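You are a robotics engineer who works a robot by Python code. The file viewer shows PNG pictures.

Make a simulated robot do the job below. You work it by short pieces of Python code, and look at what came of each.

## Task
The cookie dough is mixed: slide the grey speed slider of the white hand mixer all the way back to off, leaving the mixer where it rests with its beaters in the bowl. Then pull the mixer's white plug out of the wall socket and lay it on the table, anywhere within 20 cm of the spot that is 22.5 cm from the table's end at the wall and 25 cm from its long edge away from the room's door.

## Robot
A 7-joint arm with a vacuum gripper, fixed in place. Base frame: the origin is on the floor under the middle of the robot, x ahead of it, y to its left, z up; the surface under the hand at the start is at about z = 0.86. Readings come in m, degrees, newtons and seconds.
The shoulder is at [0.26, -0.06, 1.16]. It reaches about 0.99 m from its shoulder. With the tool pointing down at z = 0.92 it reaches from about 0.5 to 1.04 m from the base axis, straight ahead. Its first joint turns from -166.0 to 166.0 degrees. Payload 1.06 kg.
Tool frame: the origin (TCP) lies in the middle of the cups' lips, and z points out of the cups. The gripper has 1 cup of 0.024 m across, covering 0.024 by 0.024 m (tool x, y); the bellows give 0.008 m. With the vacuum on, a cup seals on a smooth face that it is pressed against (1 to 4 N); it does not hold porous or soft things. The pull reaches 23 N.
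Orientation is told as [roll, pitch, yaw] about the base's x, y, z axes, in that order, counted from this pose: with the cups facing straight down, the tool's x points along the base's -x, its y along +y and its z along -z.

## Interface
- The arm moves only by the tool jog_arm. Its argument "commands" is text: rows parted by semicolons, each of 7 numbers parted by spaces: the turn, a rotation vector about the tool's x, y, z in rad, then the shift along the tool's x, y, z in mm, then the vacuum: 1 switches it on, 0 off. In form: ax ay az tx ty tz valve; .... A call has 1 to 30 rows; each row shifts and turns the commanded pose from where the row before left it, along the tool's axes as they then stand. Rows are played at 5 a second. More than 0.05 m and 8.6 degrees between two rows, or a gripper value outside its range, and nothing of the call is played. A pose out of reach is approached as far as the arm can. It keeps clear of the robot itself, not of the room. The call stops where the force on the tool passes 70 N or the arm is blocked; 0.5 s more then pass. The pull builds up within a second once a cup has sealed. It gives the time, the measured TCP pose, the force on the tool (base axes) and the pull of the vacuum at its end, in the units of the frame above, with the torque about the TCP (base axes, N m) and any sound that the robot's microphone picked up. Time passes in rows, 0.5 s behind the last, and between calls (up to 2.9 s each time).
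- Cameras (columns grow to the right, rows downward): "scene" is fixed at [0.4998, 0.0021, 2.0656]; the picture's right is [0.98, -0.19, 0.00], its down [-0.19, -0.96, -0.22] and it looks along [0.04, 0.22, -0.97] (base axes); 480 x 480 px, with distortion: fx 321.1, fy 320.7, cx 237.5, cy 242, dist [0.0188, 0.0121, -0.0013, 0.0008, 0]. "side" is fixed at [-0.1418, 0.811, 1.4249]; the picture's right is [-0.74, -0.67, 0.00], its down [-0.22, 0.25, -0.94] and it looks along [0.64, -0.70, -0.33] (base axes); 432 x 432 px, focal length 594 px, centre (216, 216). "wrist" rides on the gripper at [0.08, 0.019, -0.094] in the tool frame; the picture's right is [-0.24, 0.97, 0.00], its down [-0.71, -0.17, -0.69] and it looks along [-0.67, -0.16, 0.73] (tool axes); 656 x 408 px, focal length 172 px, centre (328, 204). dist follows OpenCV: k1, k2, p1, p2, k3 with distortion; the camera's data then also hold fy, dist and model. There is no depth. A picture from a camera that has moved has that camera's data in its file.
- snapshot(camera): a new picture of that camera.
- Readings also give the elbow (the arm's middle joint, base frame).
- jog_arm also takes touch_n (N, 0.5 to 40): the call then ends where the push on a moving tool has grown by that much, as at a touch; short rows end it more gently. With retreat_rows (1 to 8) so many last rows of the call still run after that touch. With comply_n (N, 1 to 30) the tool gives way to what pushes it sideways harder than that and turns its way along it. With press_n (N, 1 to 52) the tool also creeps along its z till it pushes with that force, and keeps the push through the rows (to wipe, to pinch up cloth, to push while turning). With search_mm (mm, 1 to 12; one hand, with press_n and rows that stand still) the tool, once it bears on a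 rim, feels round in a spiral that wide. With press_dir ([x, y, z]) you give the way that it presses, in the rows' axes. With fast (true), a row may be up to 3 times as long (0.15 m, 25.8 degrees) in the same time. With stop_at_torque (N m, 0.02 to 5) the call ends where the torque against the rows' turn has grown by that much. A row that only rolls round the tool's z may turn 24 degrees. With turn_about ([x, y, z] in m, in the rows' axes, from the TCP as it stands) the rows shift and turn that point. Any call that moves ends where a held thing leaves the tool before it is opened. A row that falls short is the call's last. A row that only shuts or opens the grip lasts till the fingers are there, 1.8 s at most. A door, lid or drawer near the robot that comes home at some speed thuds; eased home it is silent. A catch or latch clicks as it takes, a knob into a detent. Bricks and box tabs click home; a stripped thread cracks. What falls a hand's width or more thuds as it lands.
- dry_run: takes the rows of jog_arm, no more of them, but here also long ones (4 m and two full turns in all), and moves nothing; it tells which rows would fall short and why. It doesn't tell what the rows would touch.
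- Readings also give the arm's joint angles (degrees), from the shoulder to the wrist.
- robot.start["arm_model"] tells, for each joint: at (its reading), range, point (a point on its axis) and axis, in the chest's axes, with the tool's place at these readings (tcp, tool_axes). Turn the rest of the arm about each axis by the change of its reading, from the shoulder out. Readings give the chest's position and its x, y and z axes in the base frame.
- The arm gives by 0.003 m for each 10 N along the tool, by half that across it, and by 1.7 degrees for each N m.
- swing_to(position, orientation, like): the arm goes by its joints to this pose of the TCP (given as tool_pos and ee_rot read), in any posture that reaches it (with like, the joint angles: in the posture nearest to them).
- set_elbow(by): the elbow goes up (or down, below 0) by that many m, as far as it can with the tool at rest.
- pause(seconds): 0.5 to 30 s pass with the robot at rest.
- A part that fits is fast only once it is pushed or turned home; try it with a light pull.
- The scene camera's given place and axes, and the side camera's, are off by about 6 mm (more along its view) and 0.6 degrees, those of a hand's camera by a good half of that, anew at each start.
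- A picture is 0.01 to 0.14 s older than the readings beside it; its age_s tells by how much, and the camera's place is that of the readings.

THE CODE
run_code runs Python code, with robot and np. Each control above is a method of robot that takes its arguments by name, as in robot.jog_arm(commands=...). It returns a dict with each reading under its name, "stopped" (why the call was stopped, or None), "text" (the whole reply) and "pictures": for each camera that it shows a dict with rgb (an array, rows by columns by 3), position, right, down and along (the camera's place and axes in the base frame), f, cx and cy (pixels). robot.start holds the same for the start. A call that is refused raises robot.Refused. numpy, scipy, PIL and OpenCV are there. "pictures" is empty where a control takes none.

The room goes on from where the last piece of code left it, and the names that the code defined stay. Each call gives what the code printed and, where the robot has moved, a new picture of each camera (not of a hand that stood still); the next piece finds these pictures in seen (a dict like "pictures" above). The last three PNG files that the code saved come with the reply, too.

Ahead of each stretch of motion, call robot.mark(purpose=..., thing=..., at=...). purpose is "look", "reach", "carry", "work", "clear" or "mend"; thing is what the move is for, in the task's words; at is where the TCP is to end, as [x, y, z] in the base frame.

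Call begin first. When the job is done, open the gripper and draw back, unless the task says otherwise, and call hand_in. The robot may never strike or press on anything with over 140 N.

Request:
begin()

```text
The code runs in /workdir/runs/start0.
time_s: 0.0
tool_pos: [0.5734, 0.1449, 1.2023]
ee_rot: [-0.1, 0.0, 0.0]
force: [-0.5, 0.4, 0.1]
torque: [0.0, 0.02, -0.01]
pull: 0.1
joint angles: [-40.9, 0.2, 2.9, 123.9, 0.0, 56.0, 43.8]
elbow: [0.2861, -0.0311, 1.5739]
chest position: [0.2612, 0.0006, 1.1593]
chest axes: [[1.0, 0.0, -0.0009], [0.0, 1.0, -0.0001], [0.0009, 0.0001, 1.0]]
at 0 s; pictures: scene, wrist, side
```

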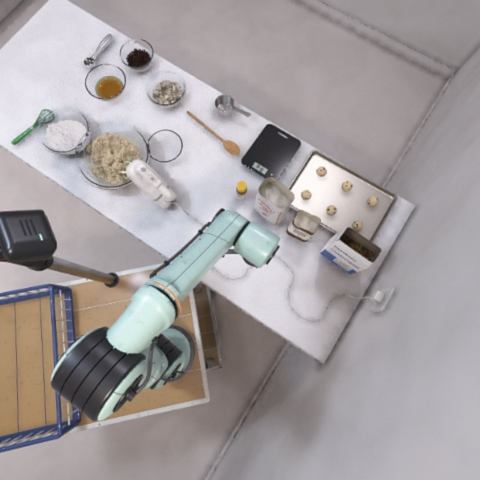

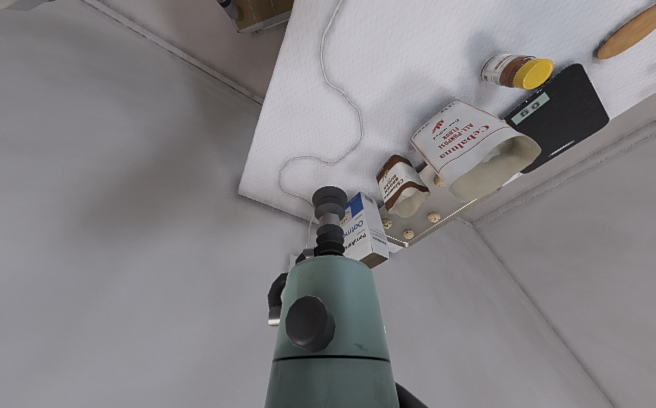

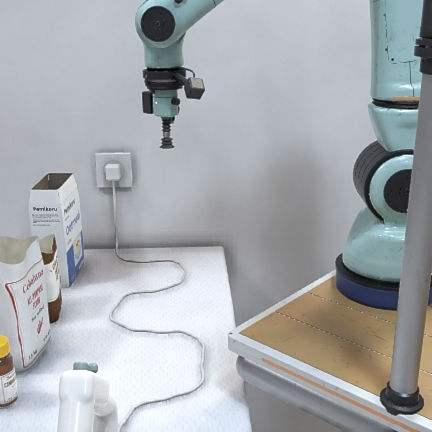

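```python
from PIL import Image
import cv2
s=robot.start
for k,v in s.items():
    if k!='pictures': print(k,v)
for n,p in s['pictures'].items():
    print(n,{k:v for k,v in p.items() if k!='rgb'})
def crop(p,box,scale,name):
    im=Image.fromarray(p['rgb'] if isinstance(p,dict) else p).crop(box)
    im=im.resize((int(im.width*scale),int(im.height*scale)),Image.BICUBIC); im.save(name)
P=s['pictures']
crop(P['scene'],(70,110,210,240),7,'a.png')
crop(P['scene'],(320,240,430,350),8,'b.png')
crop(P['side'],(0,120,240,432),4,'c.png')
```

```text
stopped None
text time_s: 0.0
tool_pos: [0.5734, 0.1449, 1.2023]
ee_rot: [-0.1, 0.0, 0.0]
force: [-0.5, 0.4, 0.1]
torque: [0.0, 0.02, -0.01]
pull: 0.1
joint angles: [-40.9, 0.2, 2.9, 123.9, 0.0, 56.0, 43.8]
elbow: [0.2861, -0.0311, 1.5739]
chest position: [0.2612, 0.0006, 1.1593]
chest axes: [[1.0, 0.0, -0.0009], [0.0, 1.0, -0.0001], [0.0009, 0.0001, 1.0]]
time_s 0.0
tool_pos [0.5734, 0.1449, 1.2023]
ee_rot [-0.1, 0.0, 0.0]
force [-0.5, 0.4, 0.1]
torque [0.0, 0.02, -0.01]
pull 0.1
joint angles [-40.9, 0.2, 2.9, 123.9, 0.0, 56.0, 43.8]
elbow [0.2861, -0.0311, 1.5739]
chest position [0.2612, 0.0006, 1.1593]
chest axes [[1.0, 0.0, -0.0009], [0.0, 1.0, -0.0001], [0.0009, 0.0001, 1.0]]
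arm_model {'at': [-40.86, 0.17, 2.93, 123.88, -0.01, 55.95, 43.8], 'range': [[-164.0, 164.0], [-84.0, 118.0], [-147.0, 147.0], [2.0, 147.0], [-164.0, 164.0], [-115.0, 115.0], [-172.0, 172.0]], 'point': [[-0.0009, -0.0601, -0.1494], [-0.001, -0.0601, 0.0006], [-0.0009, -0.0599, 0.1246], [0.028, -0.032, 0.4139], [0.1142, 0.0506, 0.381], [0.3106, 0.1444, 0.2416], [0.3106, 0.1444, 0.1716]], 'axis': [[0.0009, 0.0001, -1.0], [-0.6542, 0.7563, -0.0005], [0.0013, 0.0018, 1.0], [-0.692, 0.7219, -0.0004], [0.5986, 0.5735, -0.5593], [-0.6921, 0.7218, -0.0006], [0.0009, 0.0, -1.0]], 'slides': [False, False, False, False, False, False, False], 'tcp': [0.3107, 0.1444, 0.0436], 'tool_axes': [[-1.0, 0.0, -0.0009], [0.0, 1.0, 0.0], [0.0009, 0.0, -1.0]]}
scene {'position': array([0.4998, 0.0021, 2.0656]), 'right': array([ 0.9817, -0.1903,  0.    ]), 'down': array([-0.1855, -0.9569, -0.2236]), 'along': array([ 0.0425,  0.2195, -0.9747]), 'f': 321.1, 'cx': 237.5, 'cy': 242.0, 'fy': 320.7, 'dist': array([ 0.0188,  0.0121, -0.0013,  0.0008,  0.    ]), 'model': 'radial', 'age_s': 0.094}
wrist {'position': array([0.4926, 0.1634, 1.2968]), 'right': array([ 2.355e-01,  9.718e-01, -5.000e-04]), 'down': array([ 0.7079, -0.1712,  0.6852]), 'along': array([ 0.6658, -0.1618, -0.7283]), 'f': 171.6, 'cx': 328.0, 'cy': 204.0, 'age_s': 0.101}
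side {'position': array([-0.1418,  0.811 ,  1.4249]), 'right': array([-0.7384, -0.6743,  0.    ]), 'down': array([-0.224 ,  0.2453, -0.9432]), 'along': array([ 0.6361, -0.6965, -0.3321]), 'f': 593.5, 'cx': 216.0, 'cy': 216.0, 'age_s': 0.097}
at 0 s; pictures: a.png, b.png, c.png
```

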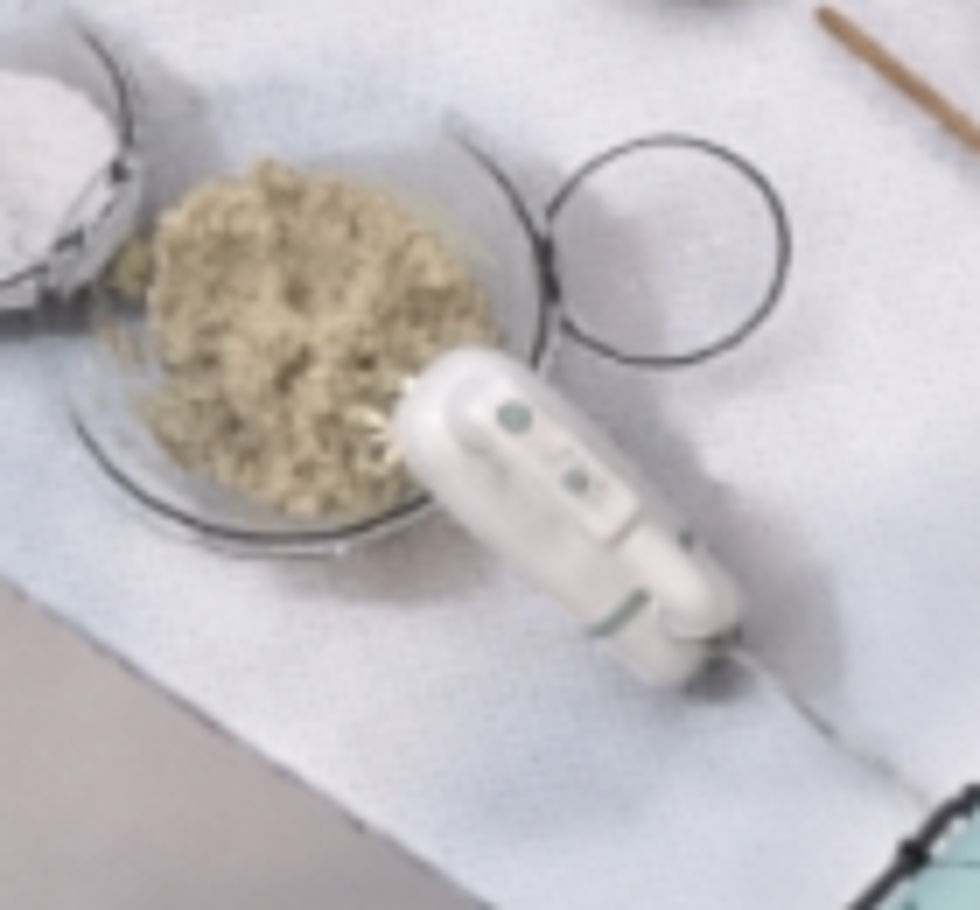

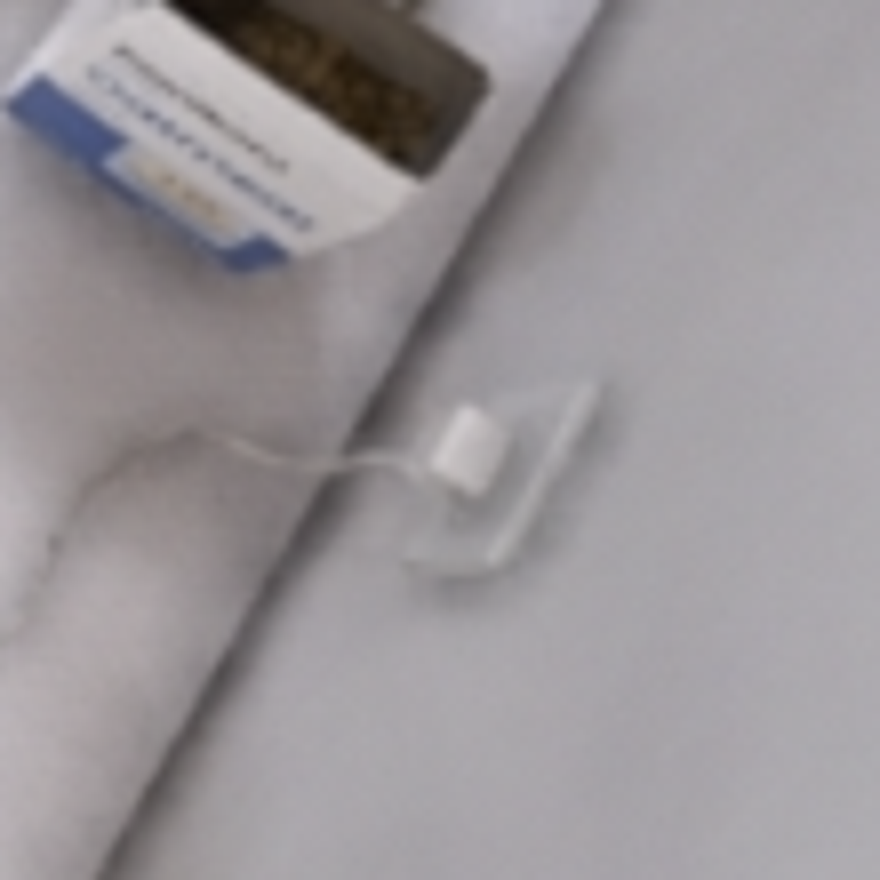

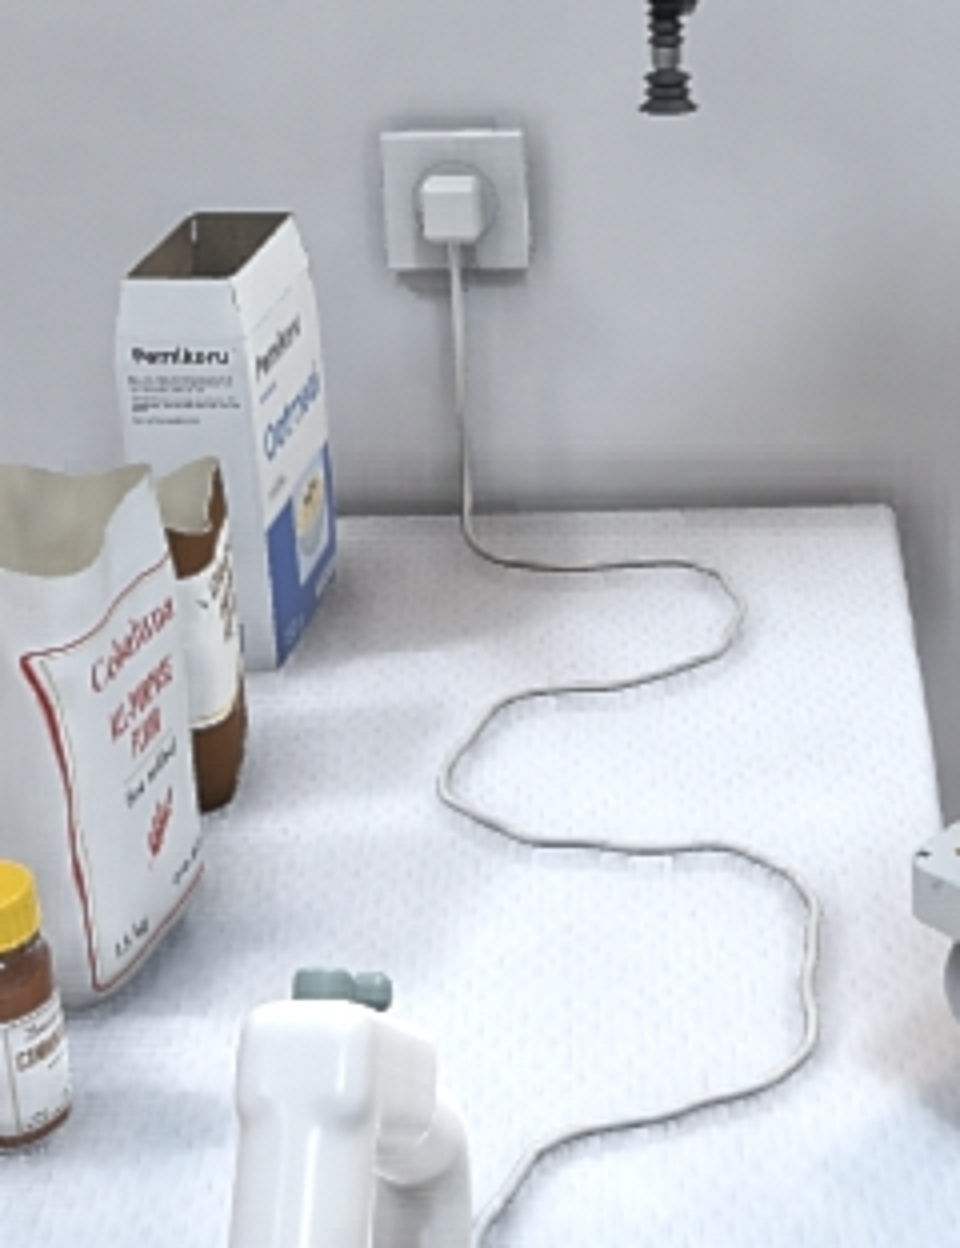

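```python
from scipy.spatial.transform import Rotation as Rot
np.set_printoptions(precision=4,suppress=True)
def ray(p,u,v):
    fx=p['f']; fy=p.get('fy',fx)
    if 'dist' in p:
        K=np.array([[fx,0,p['cx']],[0,fy,p['cy']],[0,0,1.]])
        x,y=cv2.undistortPoints(np.array([[[u,v]]],float),K,np.array(p['dist'],float))[0,0]
    else: x,y=(u-p['cx'])/fx,(v-p['cy'])/fy
    d=x*np.array(p['right'])+y*np.array(p['down'])+np.array(p['along'])
    return np.array(p['position']),d/np.linalg.norm(d)
def proj(p,X):
    X=np.atleast_2d(X)-np.array(p['position'])
    c=np.stack([X@p['right'],X@p['down'],X@p['along']],1)
    fx=p['f']; fy=p.get('fy',fx)
    K=np.array([[fx,0,p['cx']],[0,fy,p['cy']],[0,0,1.]])
    return cv2.projectPoints(c,np.zeros(3),np.zeros(3),K,np.array(p.get('dist',np.zeros(5)),float))[0].reshape(-1,2)
def onz(p,u,v,z):
    o,d=ray(p,u,v); return o+d*(z-o[2])/d[2]
def tri(*obs):
    A=np.zeros((3,3));b=np.zeros(3)
    for p,u,v in obs:
        o,d=ray(p,u,v);M=np.eye(3)-np.outer(d,d);A+=M;b+=M@o
    X=np.linalg.solve(A,b)
    return X,[ (proj(p,X)[0]-[u,v]).round(1).tolist() for p,u,v in obs]
def avg(cam,n=8):
    ps=[robot.snapshot(camera=cam) for i in range(n)]
    print(ps[-1]['text'][:300])
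    p=dict(ps[-1]['pictures'][cam]); p['rgb']=np.mean([q['pictures'][cam]['rgb'] for q in ps],0).round().astype(np.uint8); return p
S0=avg('scene',4);D0=avg('side',4);W0=avg('wrist',2)
crop(S0,(120,150,185,215),14,'a.png')
crop(D0,(45,350,135,432),11,'b.png')
crop(D0,(85,140,145,200),15,'c.png')
```

```text
taken
taken
taken
at 7 s; pictures: a.png, b.png, c.png
```

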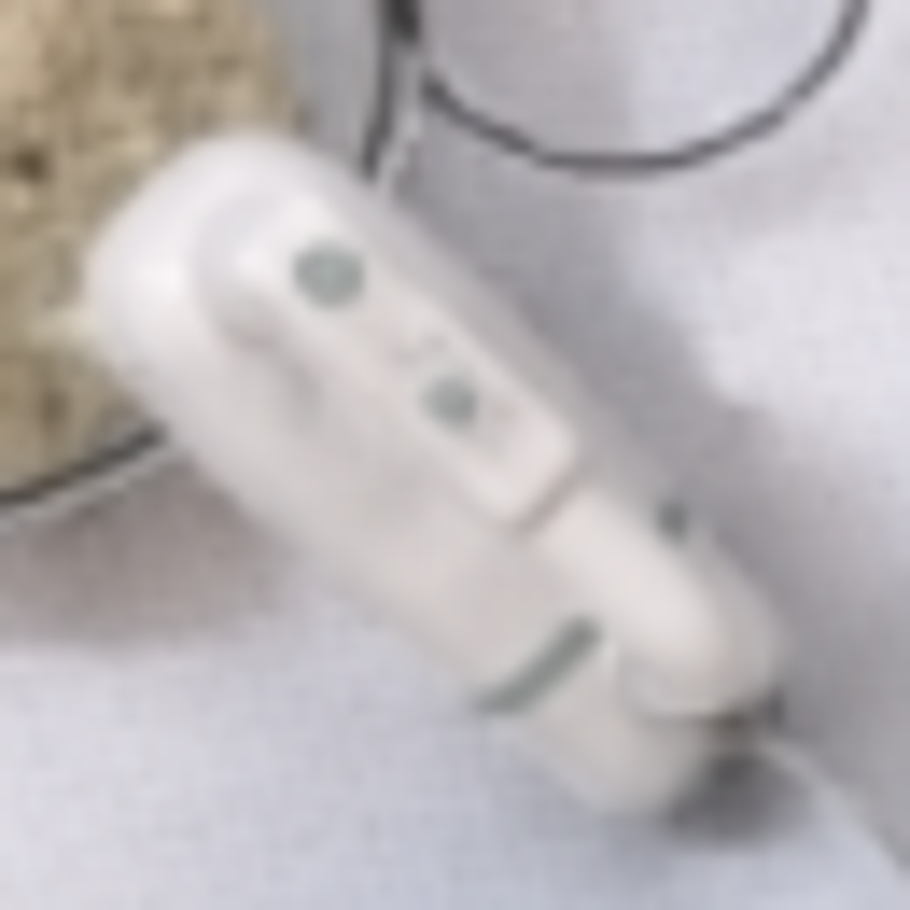

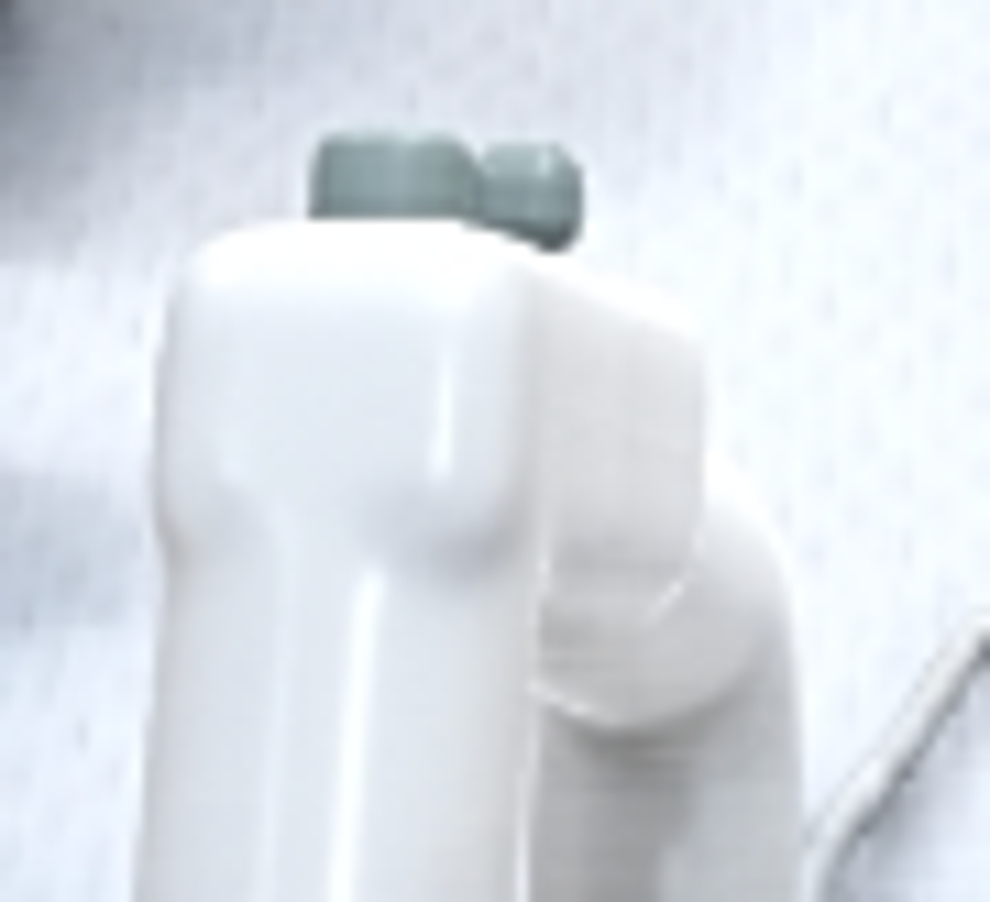

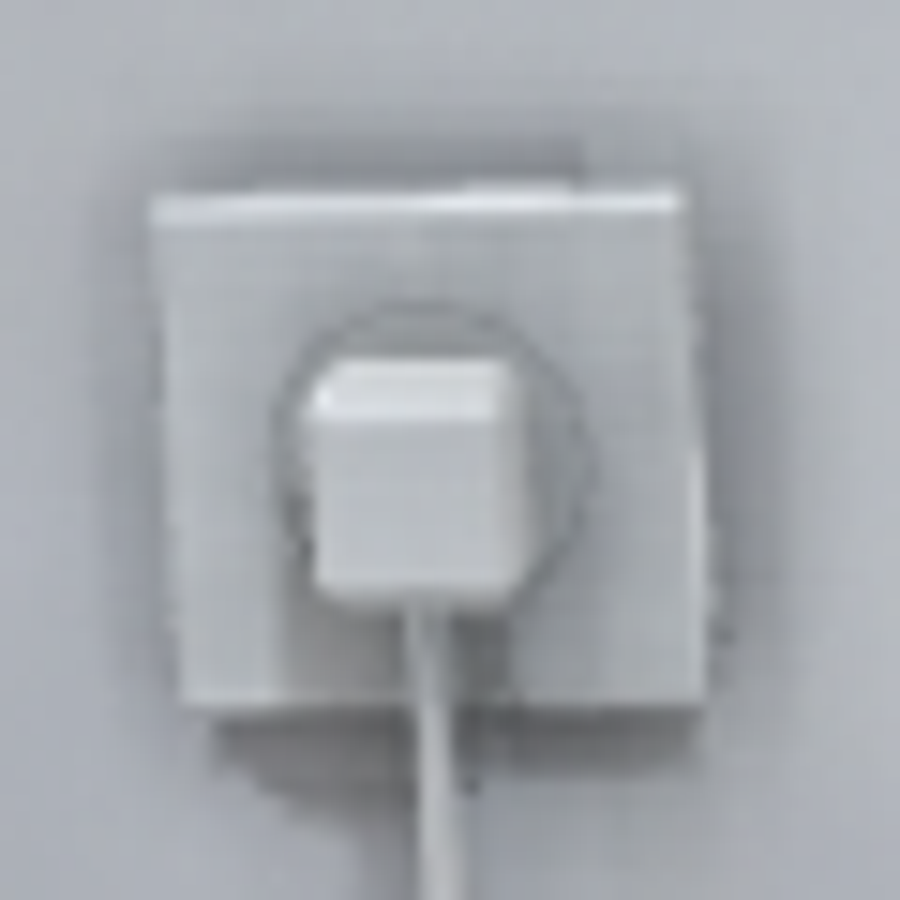

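```python
ej=tri((S0,120+330/14,150+273/14),(D0,45+392/11,350+140/11))
sl=tri((S0,120+450/14,150+401/14),(D0,45+525/11,350+150/11))
print('eject',ej,'slider',sl)
print('head rear corner',tri((S0,120+520/14,150+520/14),(D0,45+700/11,350+335/11)))
print('table corner',tri((S0,324,363),(D0,223,246.3),(W0,238,193)))
print('plate TR',tri((S0,320+497/8,240+563/8),(D0,85+682/15,140+205/15)))
print('plate TL',tri((S0,320+592/8,240+383/8),(D0,85+150/15,140+215/15)))
print('plug top front R',tri((S0,320+432/8,240+465/8),(D0,85+505/15,140+420/15)))
print('plug top front L',tri((S0,320+465/8,240+403/8),(D0,85+310/15,140+420/15)))
print('plug top back R',tri((S0,320+475/8,240+495/8),(D0,85+512/15,140+360/15)))
print('tcp in side',proj(D0,s['tool_pos']), 'wrist',proj(W0,s['tool_pos']))
for uv in [(324,363),(416,205),(0,144),(200,282),(67,0),(0,50),(48,0)]: print(uv,onz(S0,*uv,0.86))
crop(S0,(0,0,480,480),2.5,'a.png');crop(W0,(0,0,656,408),2,'b.png');crop(D0,(120,0,240,160),6,'c.png')
```

```text
eject (array([0.2913, 0.5243, 1.093 ]), [[1.0, -1.9], [7.2, 1.0]]) slider (array([0.3101, 0.4979, 1.0708]), [[1.0, -1.8], [6.6, 0.9]])
head rear corner (array([0.3151, 0.4781, 1.038 ]), [[0.7, -1.2], [4.4, 0.5]])
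table corner (array([ 0.771 , -0.2134,  0.8606]), [[0.5, -0.8], [-0.3, 0.4], [-1.4, -0.3]])
plate TR (array([ 0.9206, -0.0605,  1.1001]), [[0.6, -1.0], [1.5, 0.3]])
plate TL (array([ 0.976 , -0.0024,  1.0991]), [[1.0, -1.6], [2.4, 0.6]])
plug top front R (array([ 0.9191, -0.0225,  1.0731]), [[0.6, -1.1], [1.6, 0.3]])
plug top front L (array([ 0.9387, -0.0016,  1.0734]), [[0.8, -1.4], [2.1, 0.4]])
plug top back R (array([ 0.9306, -0.0352,  1.0779]), [[0.9, -1.4], [2.2, 0.4]])
tcp in side [[168.802 148.064]] wrist [[329.2051 197.8185]]
(324, 363) [ 0.7685 -0.2158  0.86  ]
(416, 205) [1.2677 0.2863 0.86  ]
(0, 144) [-0.3198  0.8591  0.86  ]
(200, 282) [0.3852 0.1492 0.86  ]
(67, 0) [0.0079 1.5232 0.86  ]
(0, 50) [-0.2971  1.3077  0.86  ]
(48, 0) [-0.0749  1.5362  0.86  ]
at 7 s; pictures: a.png, b.png, c.png
```

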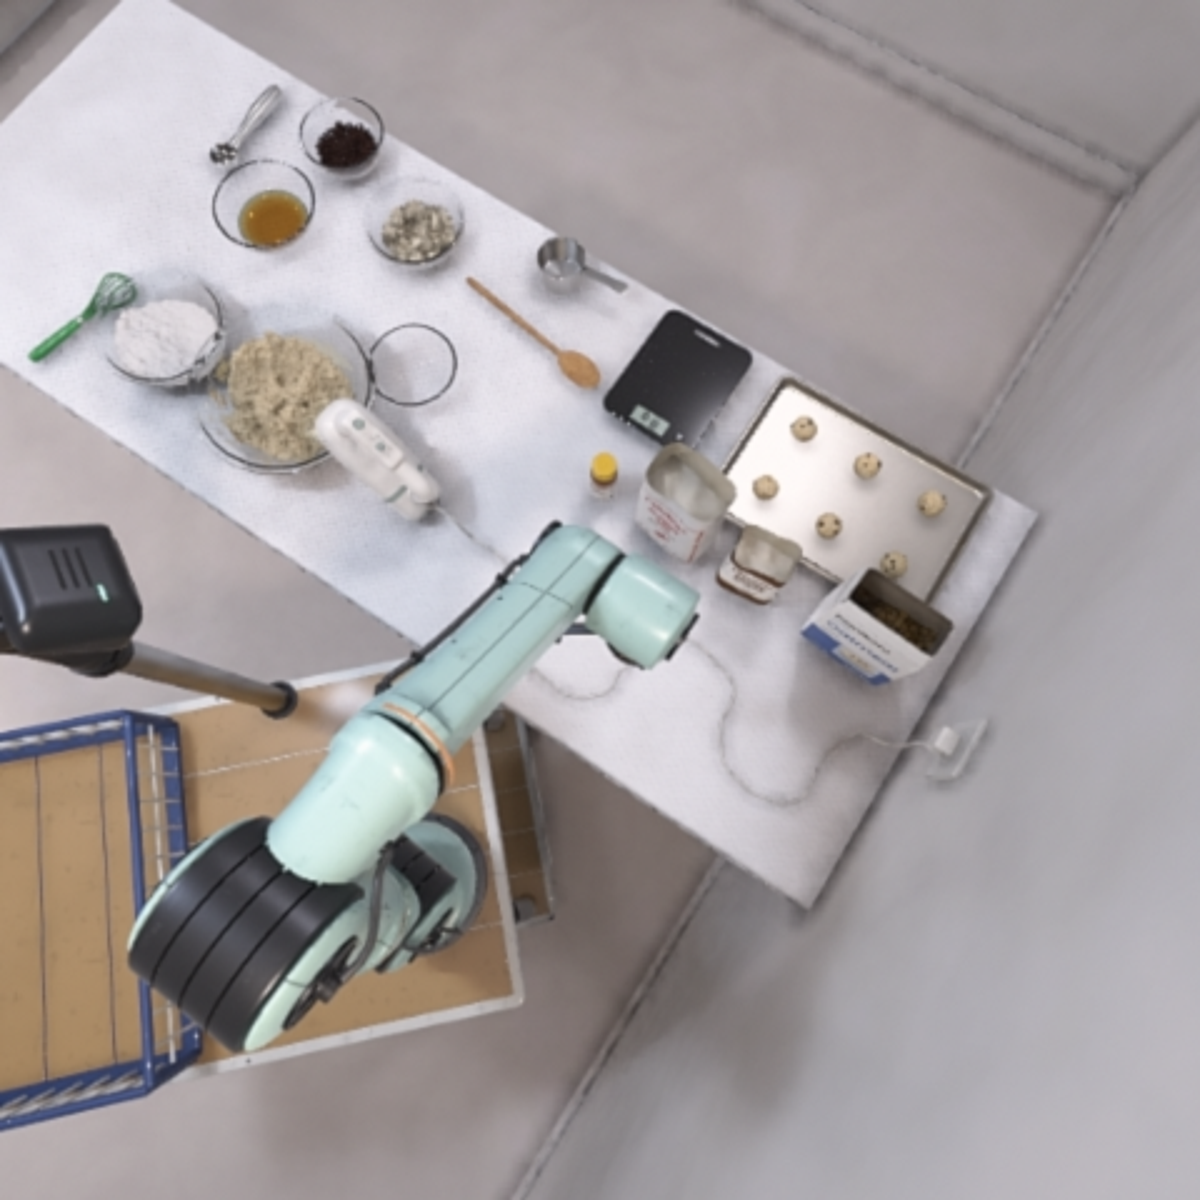

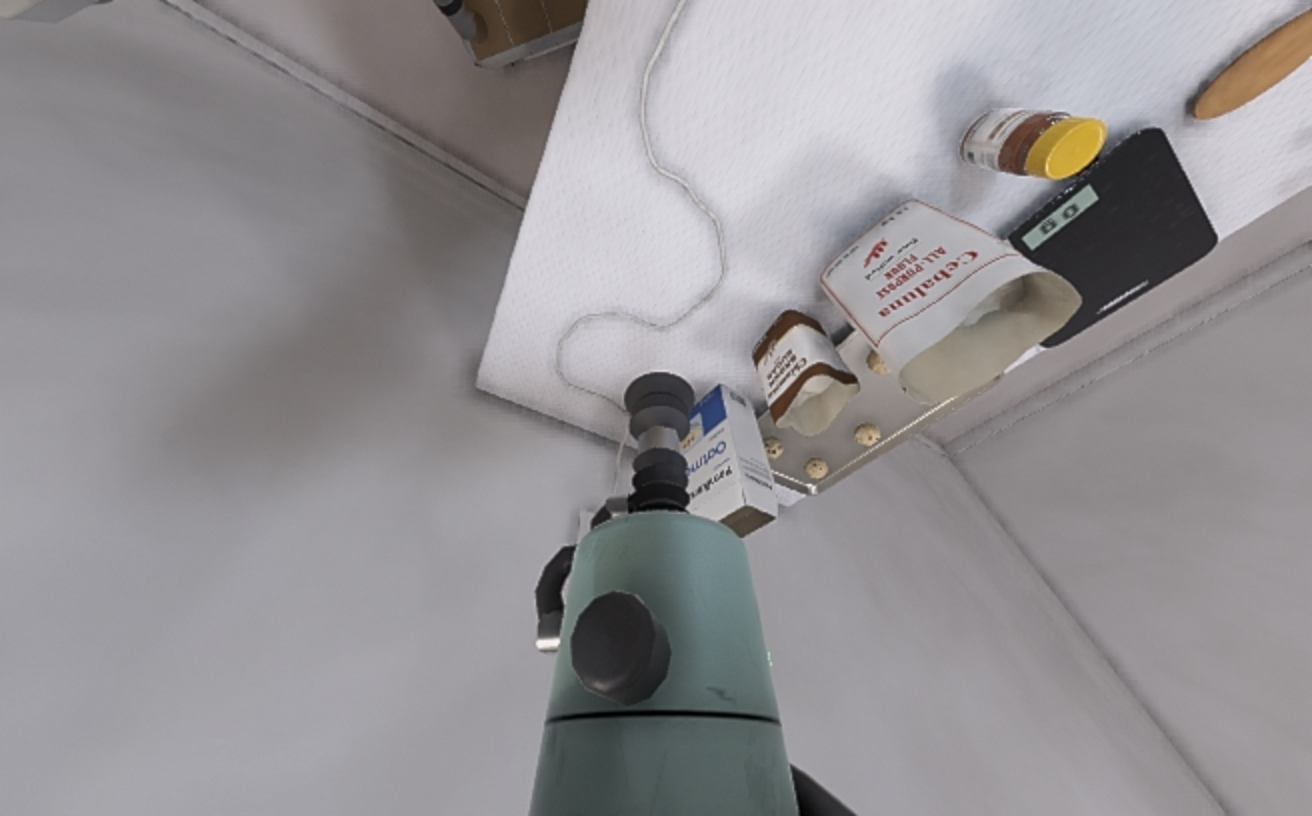

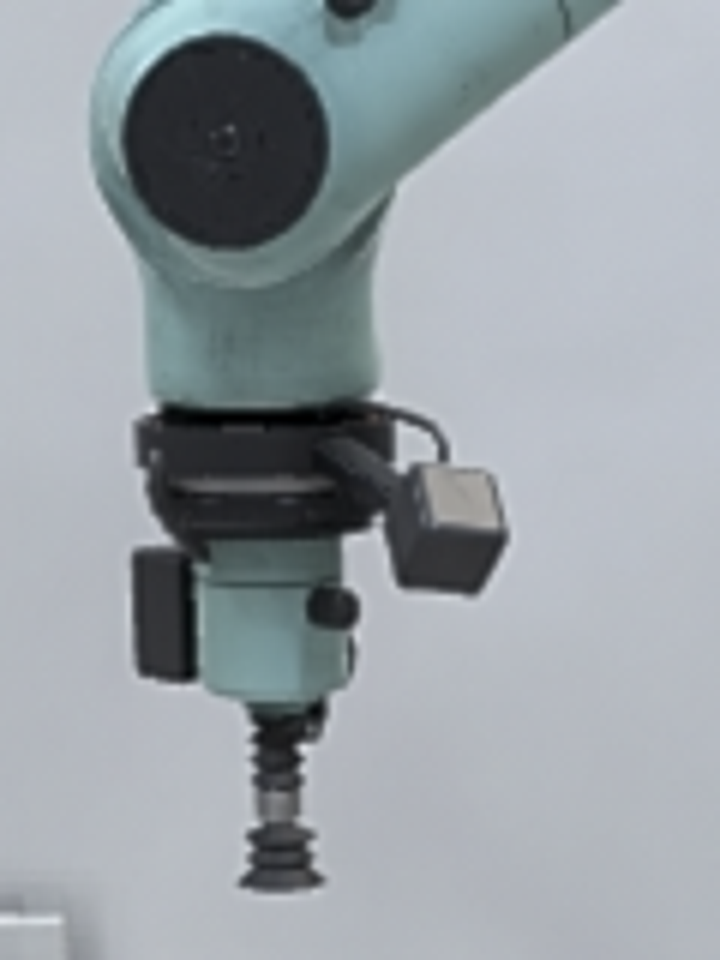

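```python
R0=np.diag([-1.,1,-1])
def R_of(ee): return Rot.from_euler('xyz',ee,degrees=True).as_matrix()@R0
def ee_of(R): return Rot.from_matrix(R@R0.T).as_euler('xyz',degrees=True)
def unit(v): v=np.array(v,float); return v/np.linalg.norm(v)
def frame(z,x):
    z=unit(z); x=unit(np.array(x)-z*np.dot(x,z)); return np.stack([x,np.cross(z,x),z],1)
def rows_from(poses,p,R,valve):
    out=[]
    for q,Q in poses:
        t=R.T@(q-p)*1000; a=Rot.from_matrix(R.T@Q).as_rotvec()
        out.append('%.5f %.5f %.5f %.3f %.3f %.3f %d'%(*a,*t,valve)); p,R=q,Q
    return out
def ease(n):
    t=np.arange(1,n+1)/n; return t*t*(3-2*t)
def bez(ctrl,t):
    c=[np.array(x,float) for x in ctrl]
    while len(c)>1: c=[a*(1-t)+b*t for a,b in zip(c[:-1],c[1:])]
    return c[0]
def slerp(R,Q,t): return R@Rot.from_rotvec(Rot.from_matrix(R.T@Q).as_rotvec()*t).as_matrix()
def path(ctrl,R,Q,n): return [(bez(ctrl,t),slerp(R,Q,t)) for t in ease(n)]
def pose(r): return np.array(r['tool_pos']),R_of(r['ee_rot'])
print('pole',tri((S0,112,280),(D0,402,400)))
hd=np.radians(-54.5); rear=np.array([np.cos(hd),np.sin(hd),0]); lat=np.array([np.sin(hd),-np.cos(hd),0]); up=np.array([0,0,1.])
tl=np.radians(30); n_=rear*np.sin(tl)+up*np.cos(tl); s_=rear*np.cos(tl)-up*np.sin(tl)
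SL=sl[0]+lat*(-0.006)
print(lat,SL,proj(D0,SL))
p0,Rc=pose(s)
Rh=frame(-n_,lat); ph=SL+n_*0.045-s_*0.015
print(ph,ee_of(Rh))
rows=rows_from(path([p0,ph+n_*0.08,ph],Rc,Rh,16),p0,Rc,0)
print('\n'.join(rows))
d=robot.dry_run(commands=';'.join(rows));print(d)
```

```text
pole (array([0.1032, 0.2005, 0.9671]), [[0.3, -0.2], [0.8, -0.1]])
[-0.8141 -0.5807  0.    ] [0.315  0.5014 1.0708] [[ 93.7454 364.1333]]
[0.3205 0.4936 1.1173] [30.   0.  35.5]
-0.00571 0.00182 -0.00680 5.132 7.066 0.348 0
-0.01613 0.00513 -0.01921 14.087 19.672 1.195 0
-0.02507 0.00797 -0.02986 20.490 29.788 2.649 0
-0.03251 0.01034 -0.03872 23.997 37.160 4.892 0
-0.03847 0.01223 -0.04582 24.708 41.594 7.788 0
-0.04294 0.01365 -0.05114 23.070 43.019 10.977 0
-0.04591 0.01460 -0.05468 19.765 41.565 13.984 0
-0.04740 0.01508 -0.05646 15.571 37.612 16.335 0
-0.04740 0.01508 -0.05646 11.233 31.786 17.664 0
-0.04591 0.01460 -0.05468 7.344 24.892 17.781 0
-0.04294 0.01365 -0.05114 4.276 17.809 16.699 0
-0.03847 0.01223 -0.04582 2.156 11.355 14.612 0
-0.03251 0.01034 -0.03872 0.899 6.168 11.819 0
-0.02507 0.00797 -0.02986 0.287 2.604 8.636 0
-0.01613 0.00513 -0.01921 0.059 0.683 5.286 0
-0.00571 0.00182 -0.00680 0.004 0.052 1.813 0
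{'stopped': None, 'text': 'every row is in reach', 'every row is in reach': '', 'pictures': {}}
at 10 s; pictures: scene, wrist, side
```

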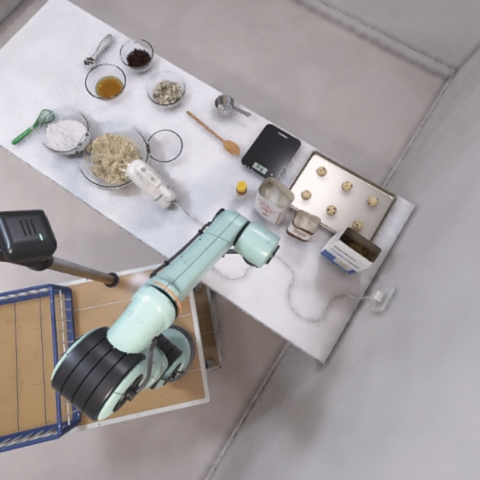

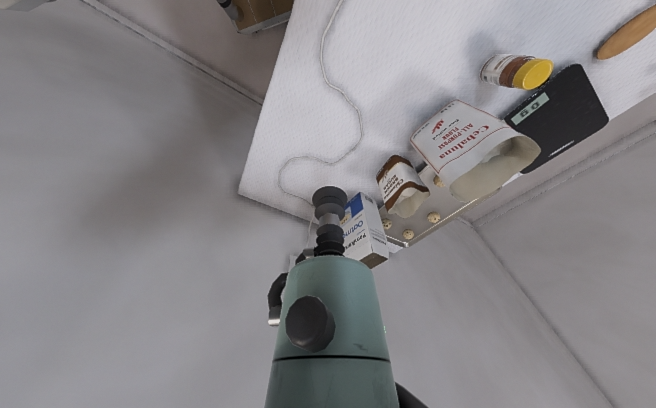

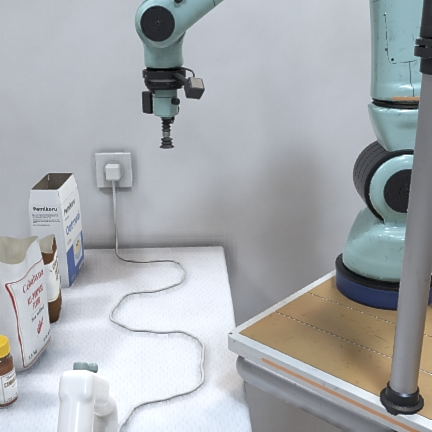

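```python
robot.mark(purpose='reach',thing='grey speed slider of the hand mixer',at=ph.round(4).tolist())
r=robot.jog_arm(commands=';'.join(rows)); print(r['text'])
cp,cR=ph.copy(),Rh.copy()
W1=avg('wrist',3);D1=avg('side',2);S1=avg('scene',1)
r1=r
crop(W1,(248,90,408,230),6,'a.png');crop(D1,(30,280,160,432),6,'b.png')
```

```text
time_s: 15.1
tool_pos: [0.3207, 0.4939, 1.119]
ee_rot: [29.8, 0.1, 35.4]
force: [0.2, 0.6, -0.5]
torque: [0.03, -0.01, 0.0]
pull: 0.1
joint angles: [-57.3, 24.5, 33.0, 110.0, 13.2, 26.4, 39.1]
elbow: [0.3484, 0.1202, 1.5217]
joints allow a turn about the tool's z of: [160.0, -280.0]
chest position: [0.261, 0.0007, 1.1592]
chest axes: [[1.0, 0.0, -0.0008], [0.0, 1.0, -0.0006], [0.0008, 0.0006, 1.0]]
taken
taken
taken
at 18 s; pictures: scene, wrist, side, a.png, b.png
```

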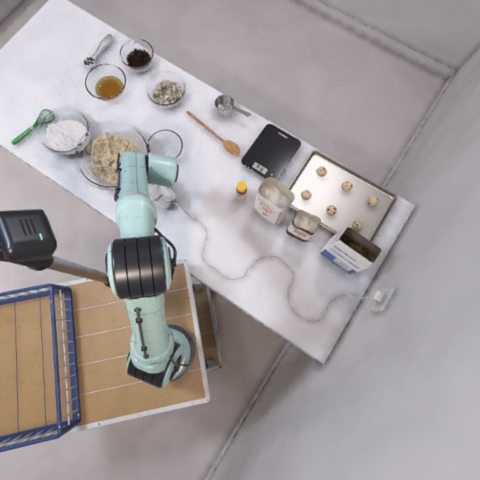

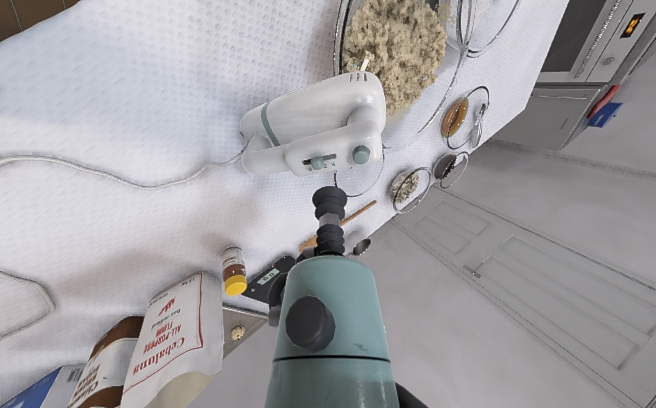

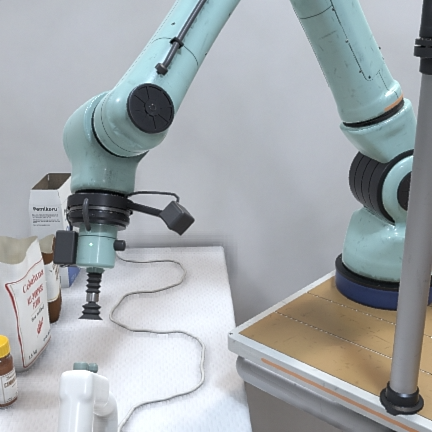

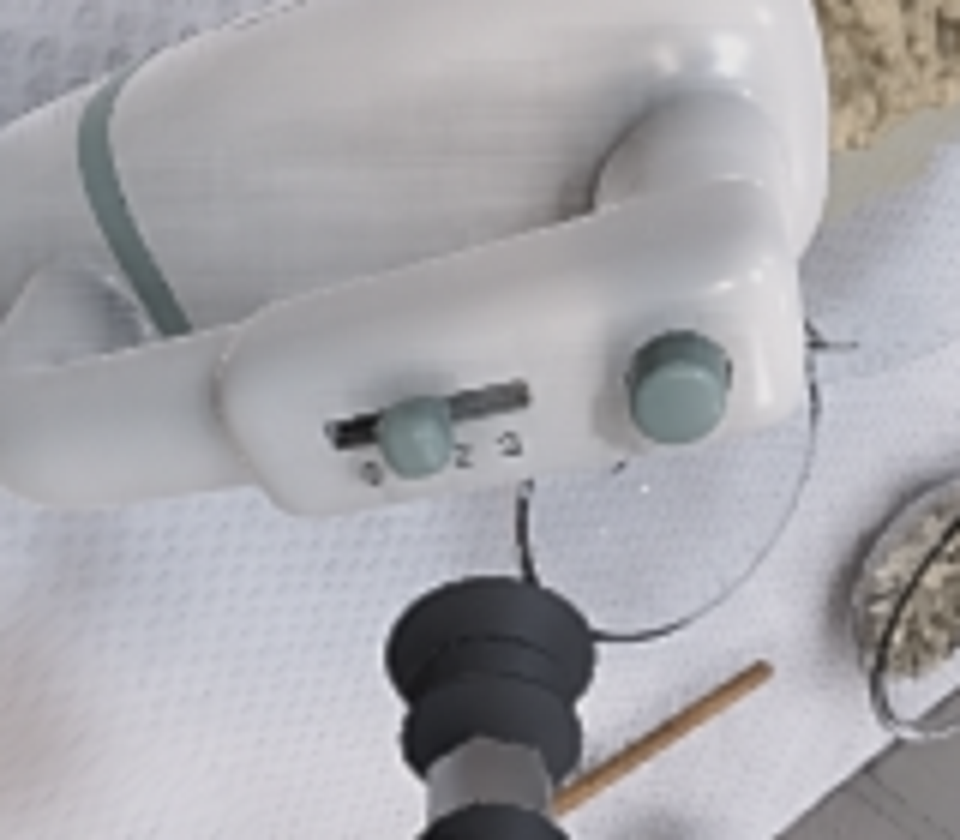

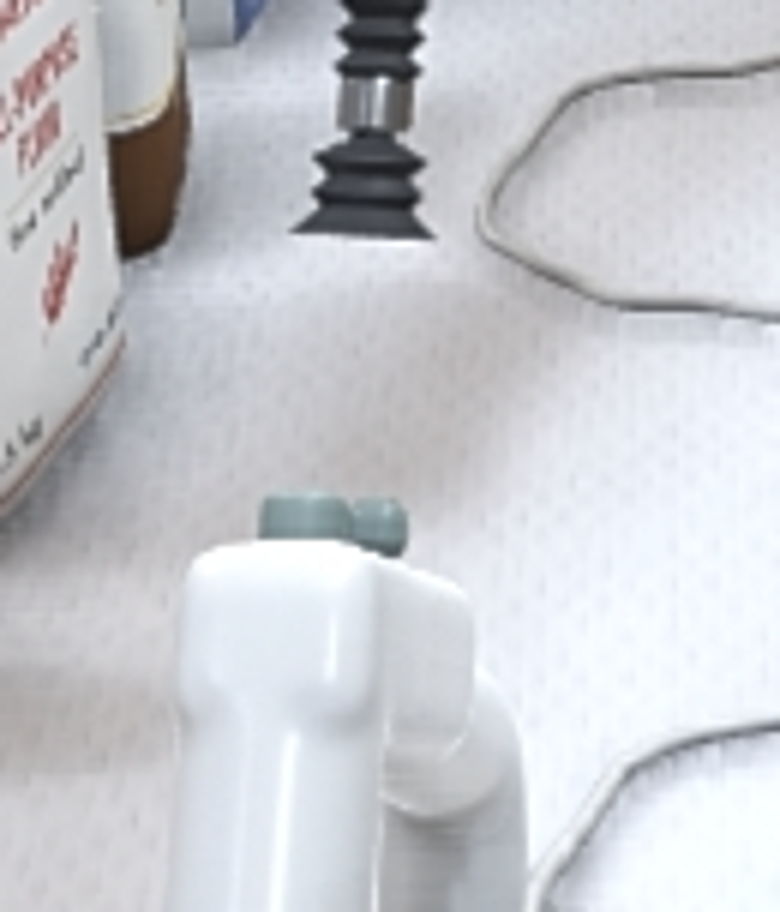

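```python
p1,R1=pose(r1)
def circ(c,R,rad,n=60):
    a=np.linspace(0,2*np.pi,n); return c+rad*(np.outer(np.cos(a),R[:,0])+np.outer(np.sin(a),R[:,1]))
def overlay(p,box,scale,name,curves=(),pts=()):
    im=Image.fromarray(p['rgb']).crop(box); im=np.array(im.resize((int(im.width*scale),int(im.height*scale)),Image.BICUBIC))
    for c in curves:
        uv=(proj(p,np.array(c))-box[:2])*scale
        cv2.polylines(im,[uv.round().astype(np.int32)],False,(255,0,0),1,cv2.LINE_AA)
    for c in pts:
        uv=((proj(p,c)-box[:2])*scale)[0].round().astype(int); cv2.drawMarker(im,tuple(int(x) for x in uv),(255,0,0),cv2.MARKER_CROSS,12,1)
    Image.fromarray(im).save(name)
print(proj(D1,p1),proj(W1,p1))
print({k:v for k,v in W1.items() if k!='rgb'})
overlay(W1,(285,130,385,220),11,'a.png',[circ(p1,R1,0.012)])
overlay(D1,(55,300,125,390),11,'b.png',[circ(p1,R1,0.012)])
a=[robot.snapshot(camera='wrist')['pictures']['wrist']['rgb'][20:100,330:410] for i in range(3)]
Image.fromarray(np.hstack(a)).resize((240*6,480),Image.BICUBIC).save('c.png')
```

```text
[[ 93.1034 319.1187]] [[326.3038 200.3654]]
{'position': array([0.2714, 0.4243, 1.2096]), 'right': array([-0.2981,  0.823 ,  0.4836]), 'down': array([0.8612, 0.0134, 0.508 ]), 'along': array([ 0.4116,  0.568 , -0.7128]), 'f': 171.6, 'cx': 328.0, 'cy': 204.0, 'age_s': 0.074}
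at 22 s; pictures: a.png, b.png, c.png
```

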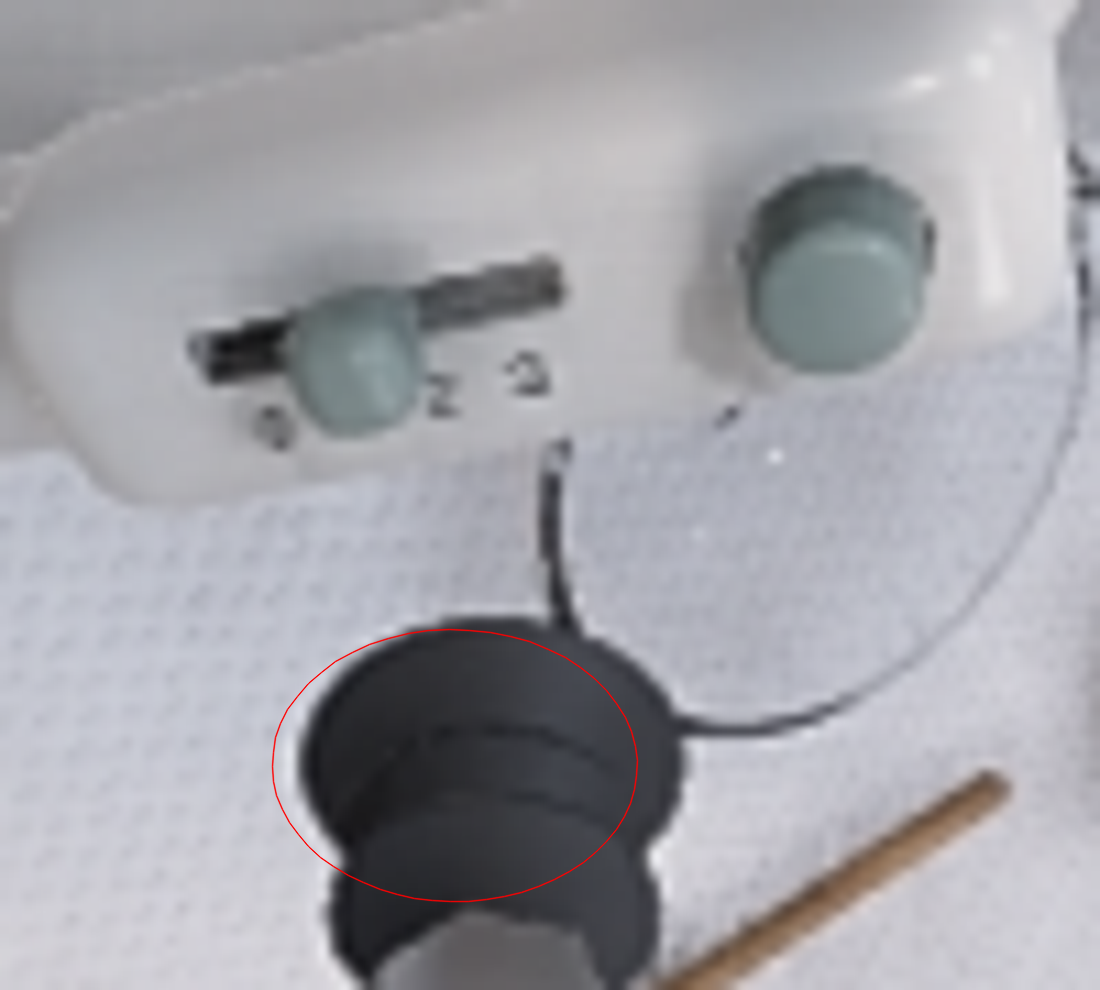

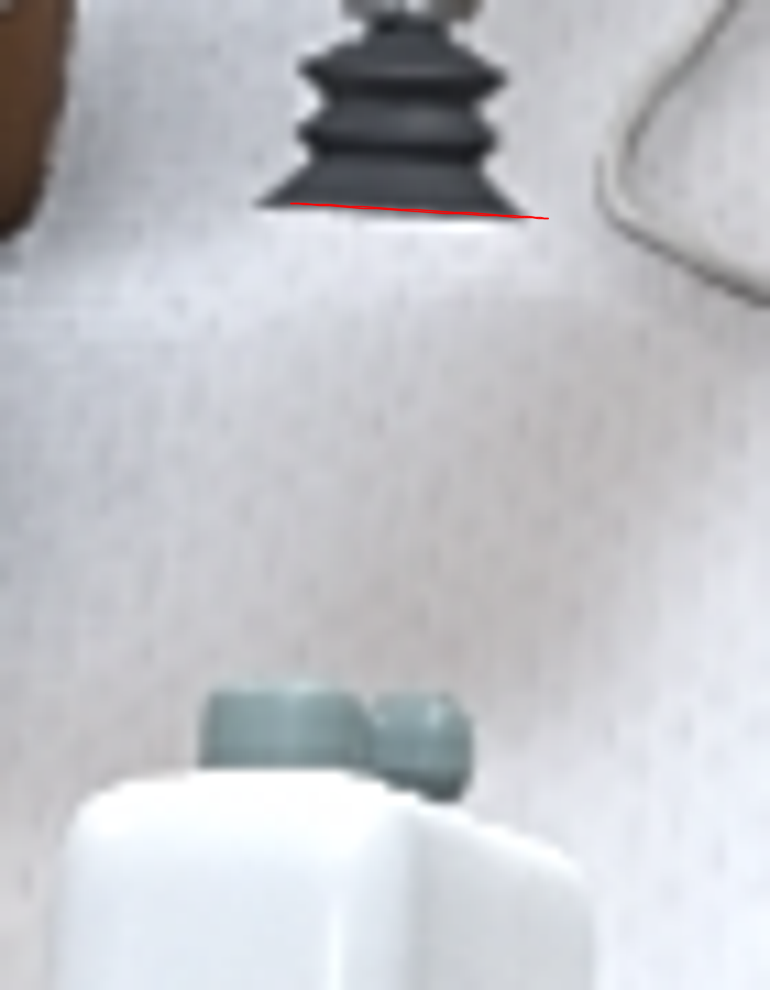

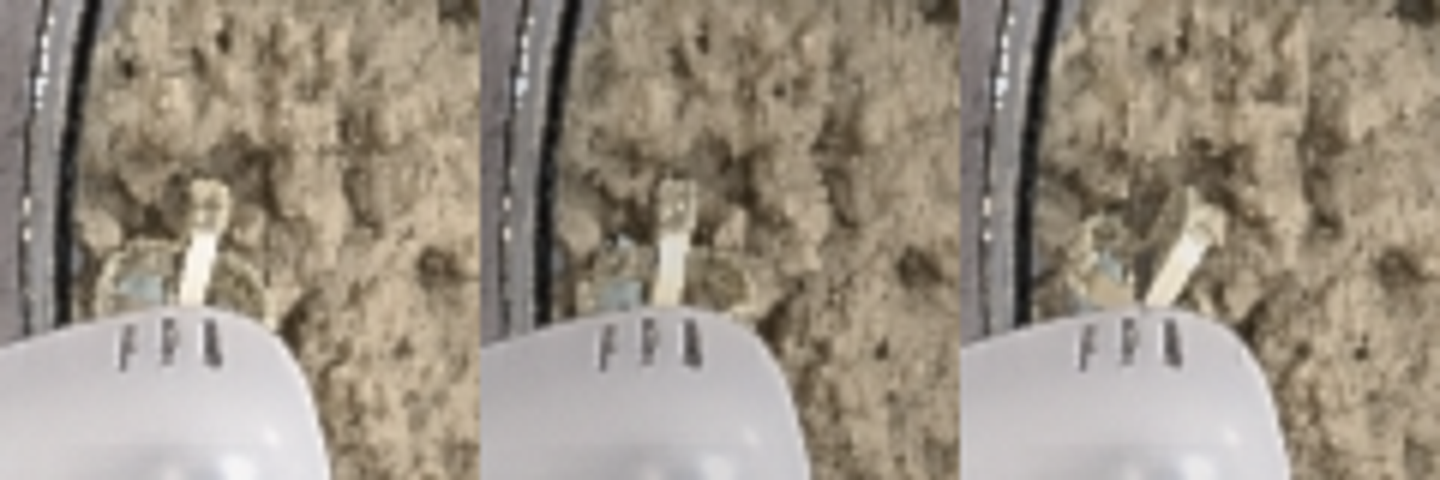

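```python
def camR(p): return np.stack([p['right'],p['down'],p['along']],1)
for W,rr in ((W0,s),(W1,r1)):
    p,R=pose(rr); print(R.T@(W['position']-p)); print((R.T@camR(W)).T)
Cm=Rc.T@camR(W0)
def wcam(W,p,R):
    q=dict(W); M=R@Cm
    q.update(position=p+R@np.array([0.080,0.019,-0.094]),right=M[:,0],down=M[:,1],along=M[:,2])
    e=np.array([329.6,200.2])-proj(q,p)[0]
    q['position']=q['position']-(M[:,0]*e[0]+M[:,1]*e[1])*0.125/171.6
    return q
def shifted(p,X,uv):
    q=dict(p); e=np.array(uv)-proj(p,X)[0]; q['cx']=p['cx']+e[0]; q['cy']=p['cy']+e[1]; return q
w1=wcam(W1,cp,cR); d1=shifted(D1,cp,(90.6,319.4)); print(d1['cx'],d1['cy'])
E=tri((w1,285+838/11,130+300/11),(d1,55+287/11,300+686/11))
K=tri((w1,285+355/11,130+388/11),(d1,55+420/11,300+694/11))
print(E,K)
T=lambda X: (cR.T@(X-cp)*1000).round(1)
print('eject',T(E[0]),'knob',T(K[0]))
def onplane(p,u,v,X,n):
    o,d=ray(p,u,v); return o+d*np.dot(X-o,n)/np.dot(d,n)
for h in (0.007,0.009,0.011):
    X=K[0]-n_*h
    print(h,[T(onplane(w1,285+u/11,130+v/11,X,n_)) for u,v in [(198,360),(560,280),(274,430),(443,396),(529,376),(745,255),(932,238)]])
print(tri((w1,285+838/11,130+300/11),(S0,120+330/14,150+273/14)))
crop(W1,(225,55,405,195),7,'a.png')
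```

```text
[ 0.0806  0.0185 -0.0947]
[[-0.2355  0.9719 -0.0009]
 [-0.7085 -0.1723 -0.6843]
 [-0.6652 -0.1606  0.7292]]
[ 0.0807  0.0205 -0.0925]
[[-0.2329  0.9725 -0.0008]
 [-0.7089 -0.1704 -0.6844]
 [-0.6658 -0.1588  0.7291]]
213.04873956067192 214.85652715514942
(array([0.2899, 0.5289, 1.0958]), [[0.3, 0.7], [0.5, 0.3]]) (array([0.3089, 0.5022, 1.0736]), [[0.2, 0.4], [0.3, 0.1]])
eject [ 4.4 29.5 41.9] knob [ 4.5 -9.9 44.7]
0.007 [array([  6.9, -23.7,  51.7]), array([ 6.8,  7.9, 51.7]), array([ -1.3, -19.5,  51.7]), array([-1.5, -4.2, 51.7]), array([-1.3,  3.5, 51.7]), array([ 5.4, 23.2, 51.7]), array([ 3.3, 38.2, 51.7])]
0.009 [array([  5.8, -24.3,  53.7]), array([ 5.8,  7.8, 53.7]), array([ -2.4, -20.1,  53.7]), array([-2.6, -4.5, 53.7]), array([-2.5,  3.3, 53.7]), array([ 4.4, 23.2, 53.7]), array([ 2.2, 38.5, 53.7])]
0.011 [array([  4.8, -24.9,  55.7]), array([ 4.8,  7.6, 55.7]), array([ -3.5, -20.6,  55.7]), array([-3.8, -4.8, 55.7]), array([-3.6,  3.1, 55.7]), array([ 3.3, 23.3, 55.7]), array([ 1.1, 38.7, 55.7])]
(array([0.2888, 0.5113, 1.1106]), [[-3.6, 1.6], [-0.8, -0.5]])
at 22 s; pictures: a.png
```

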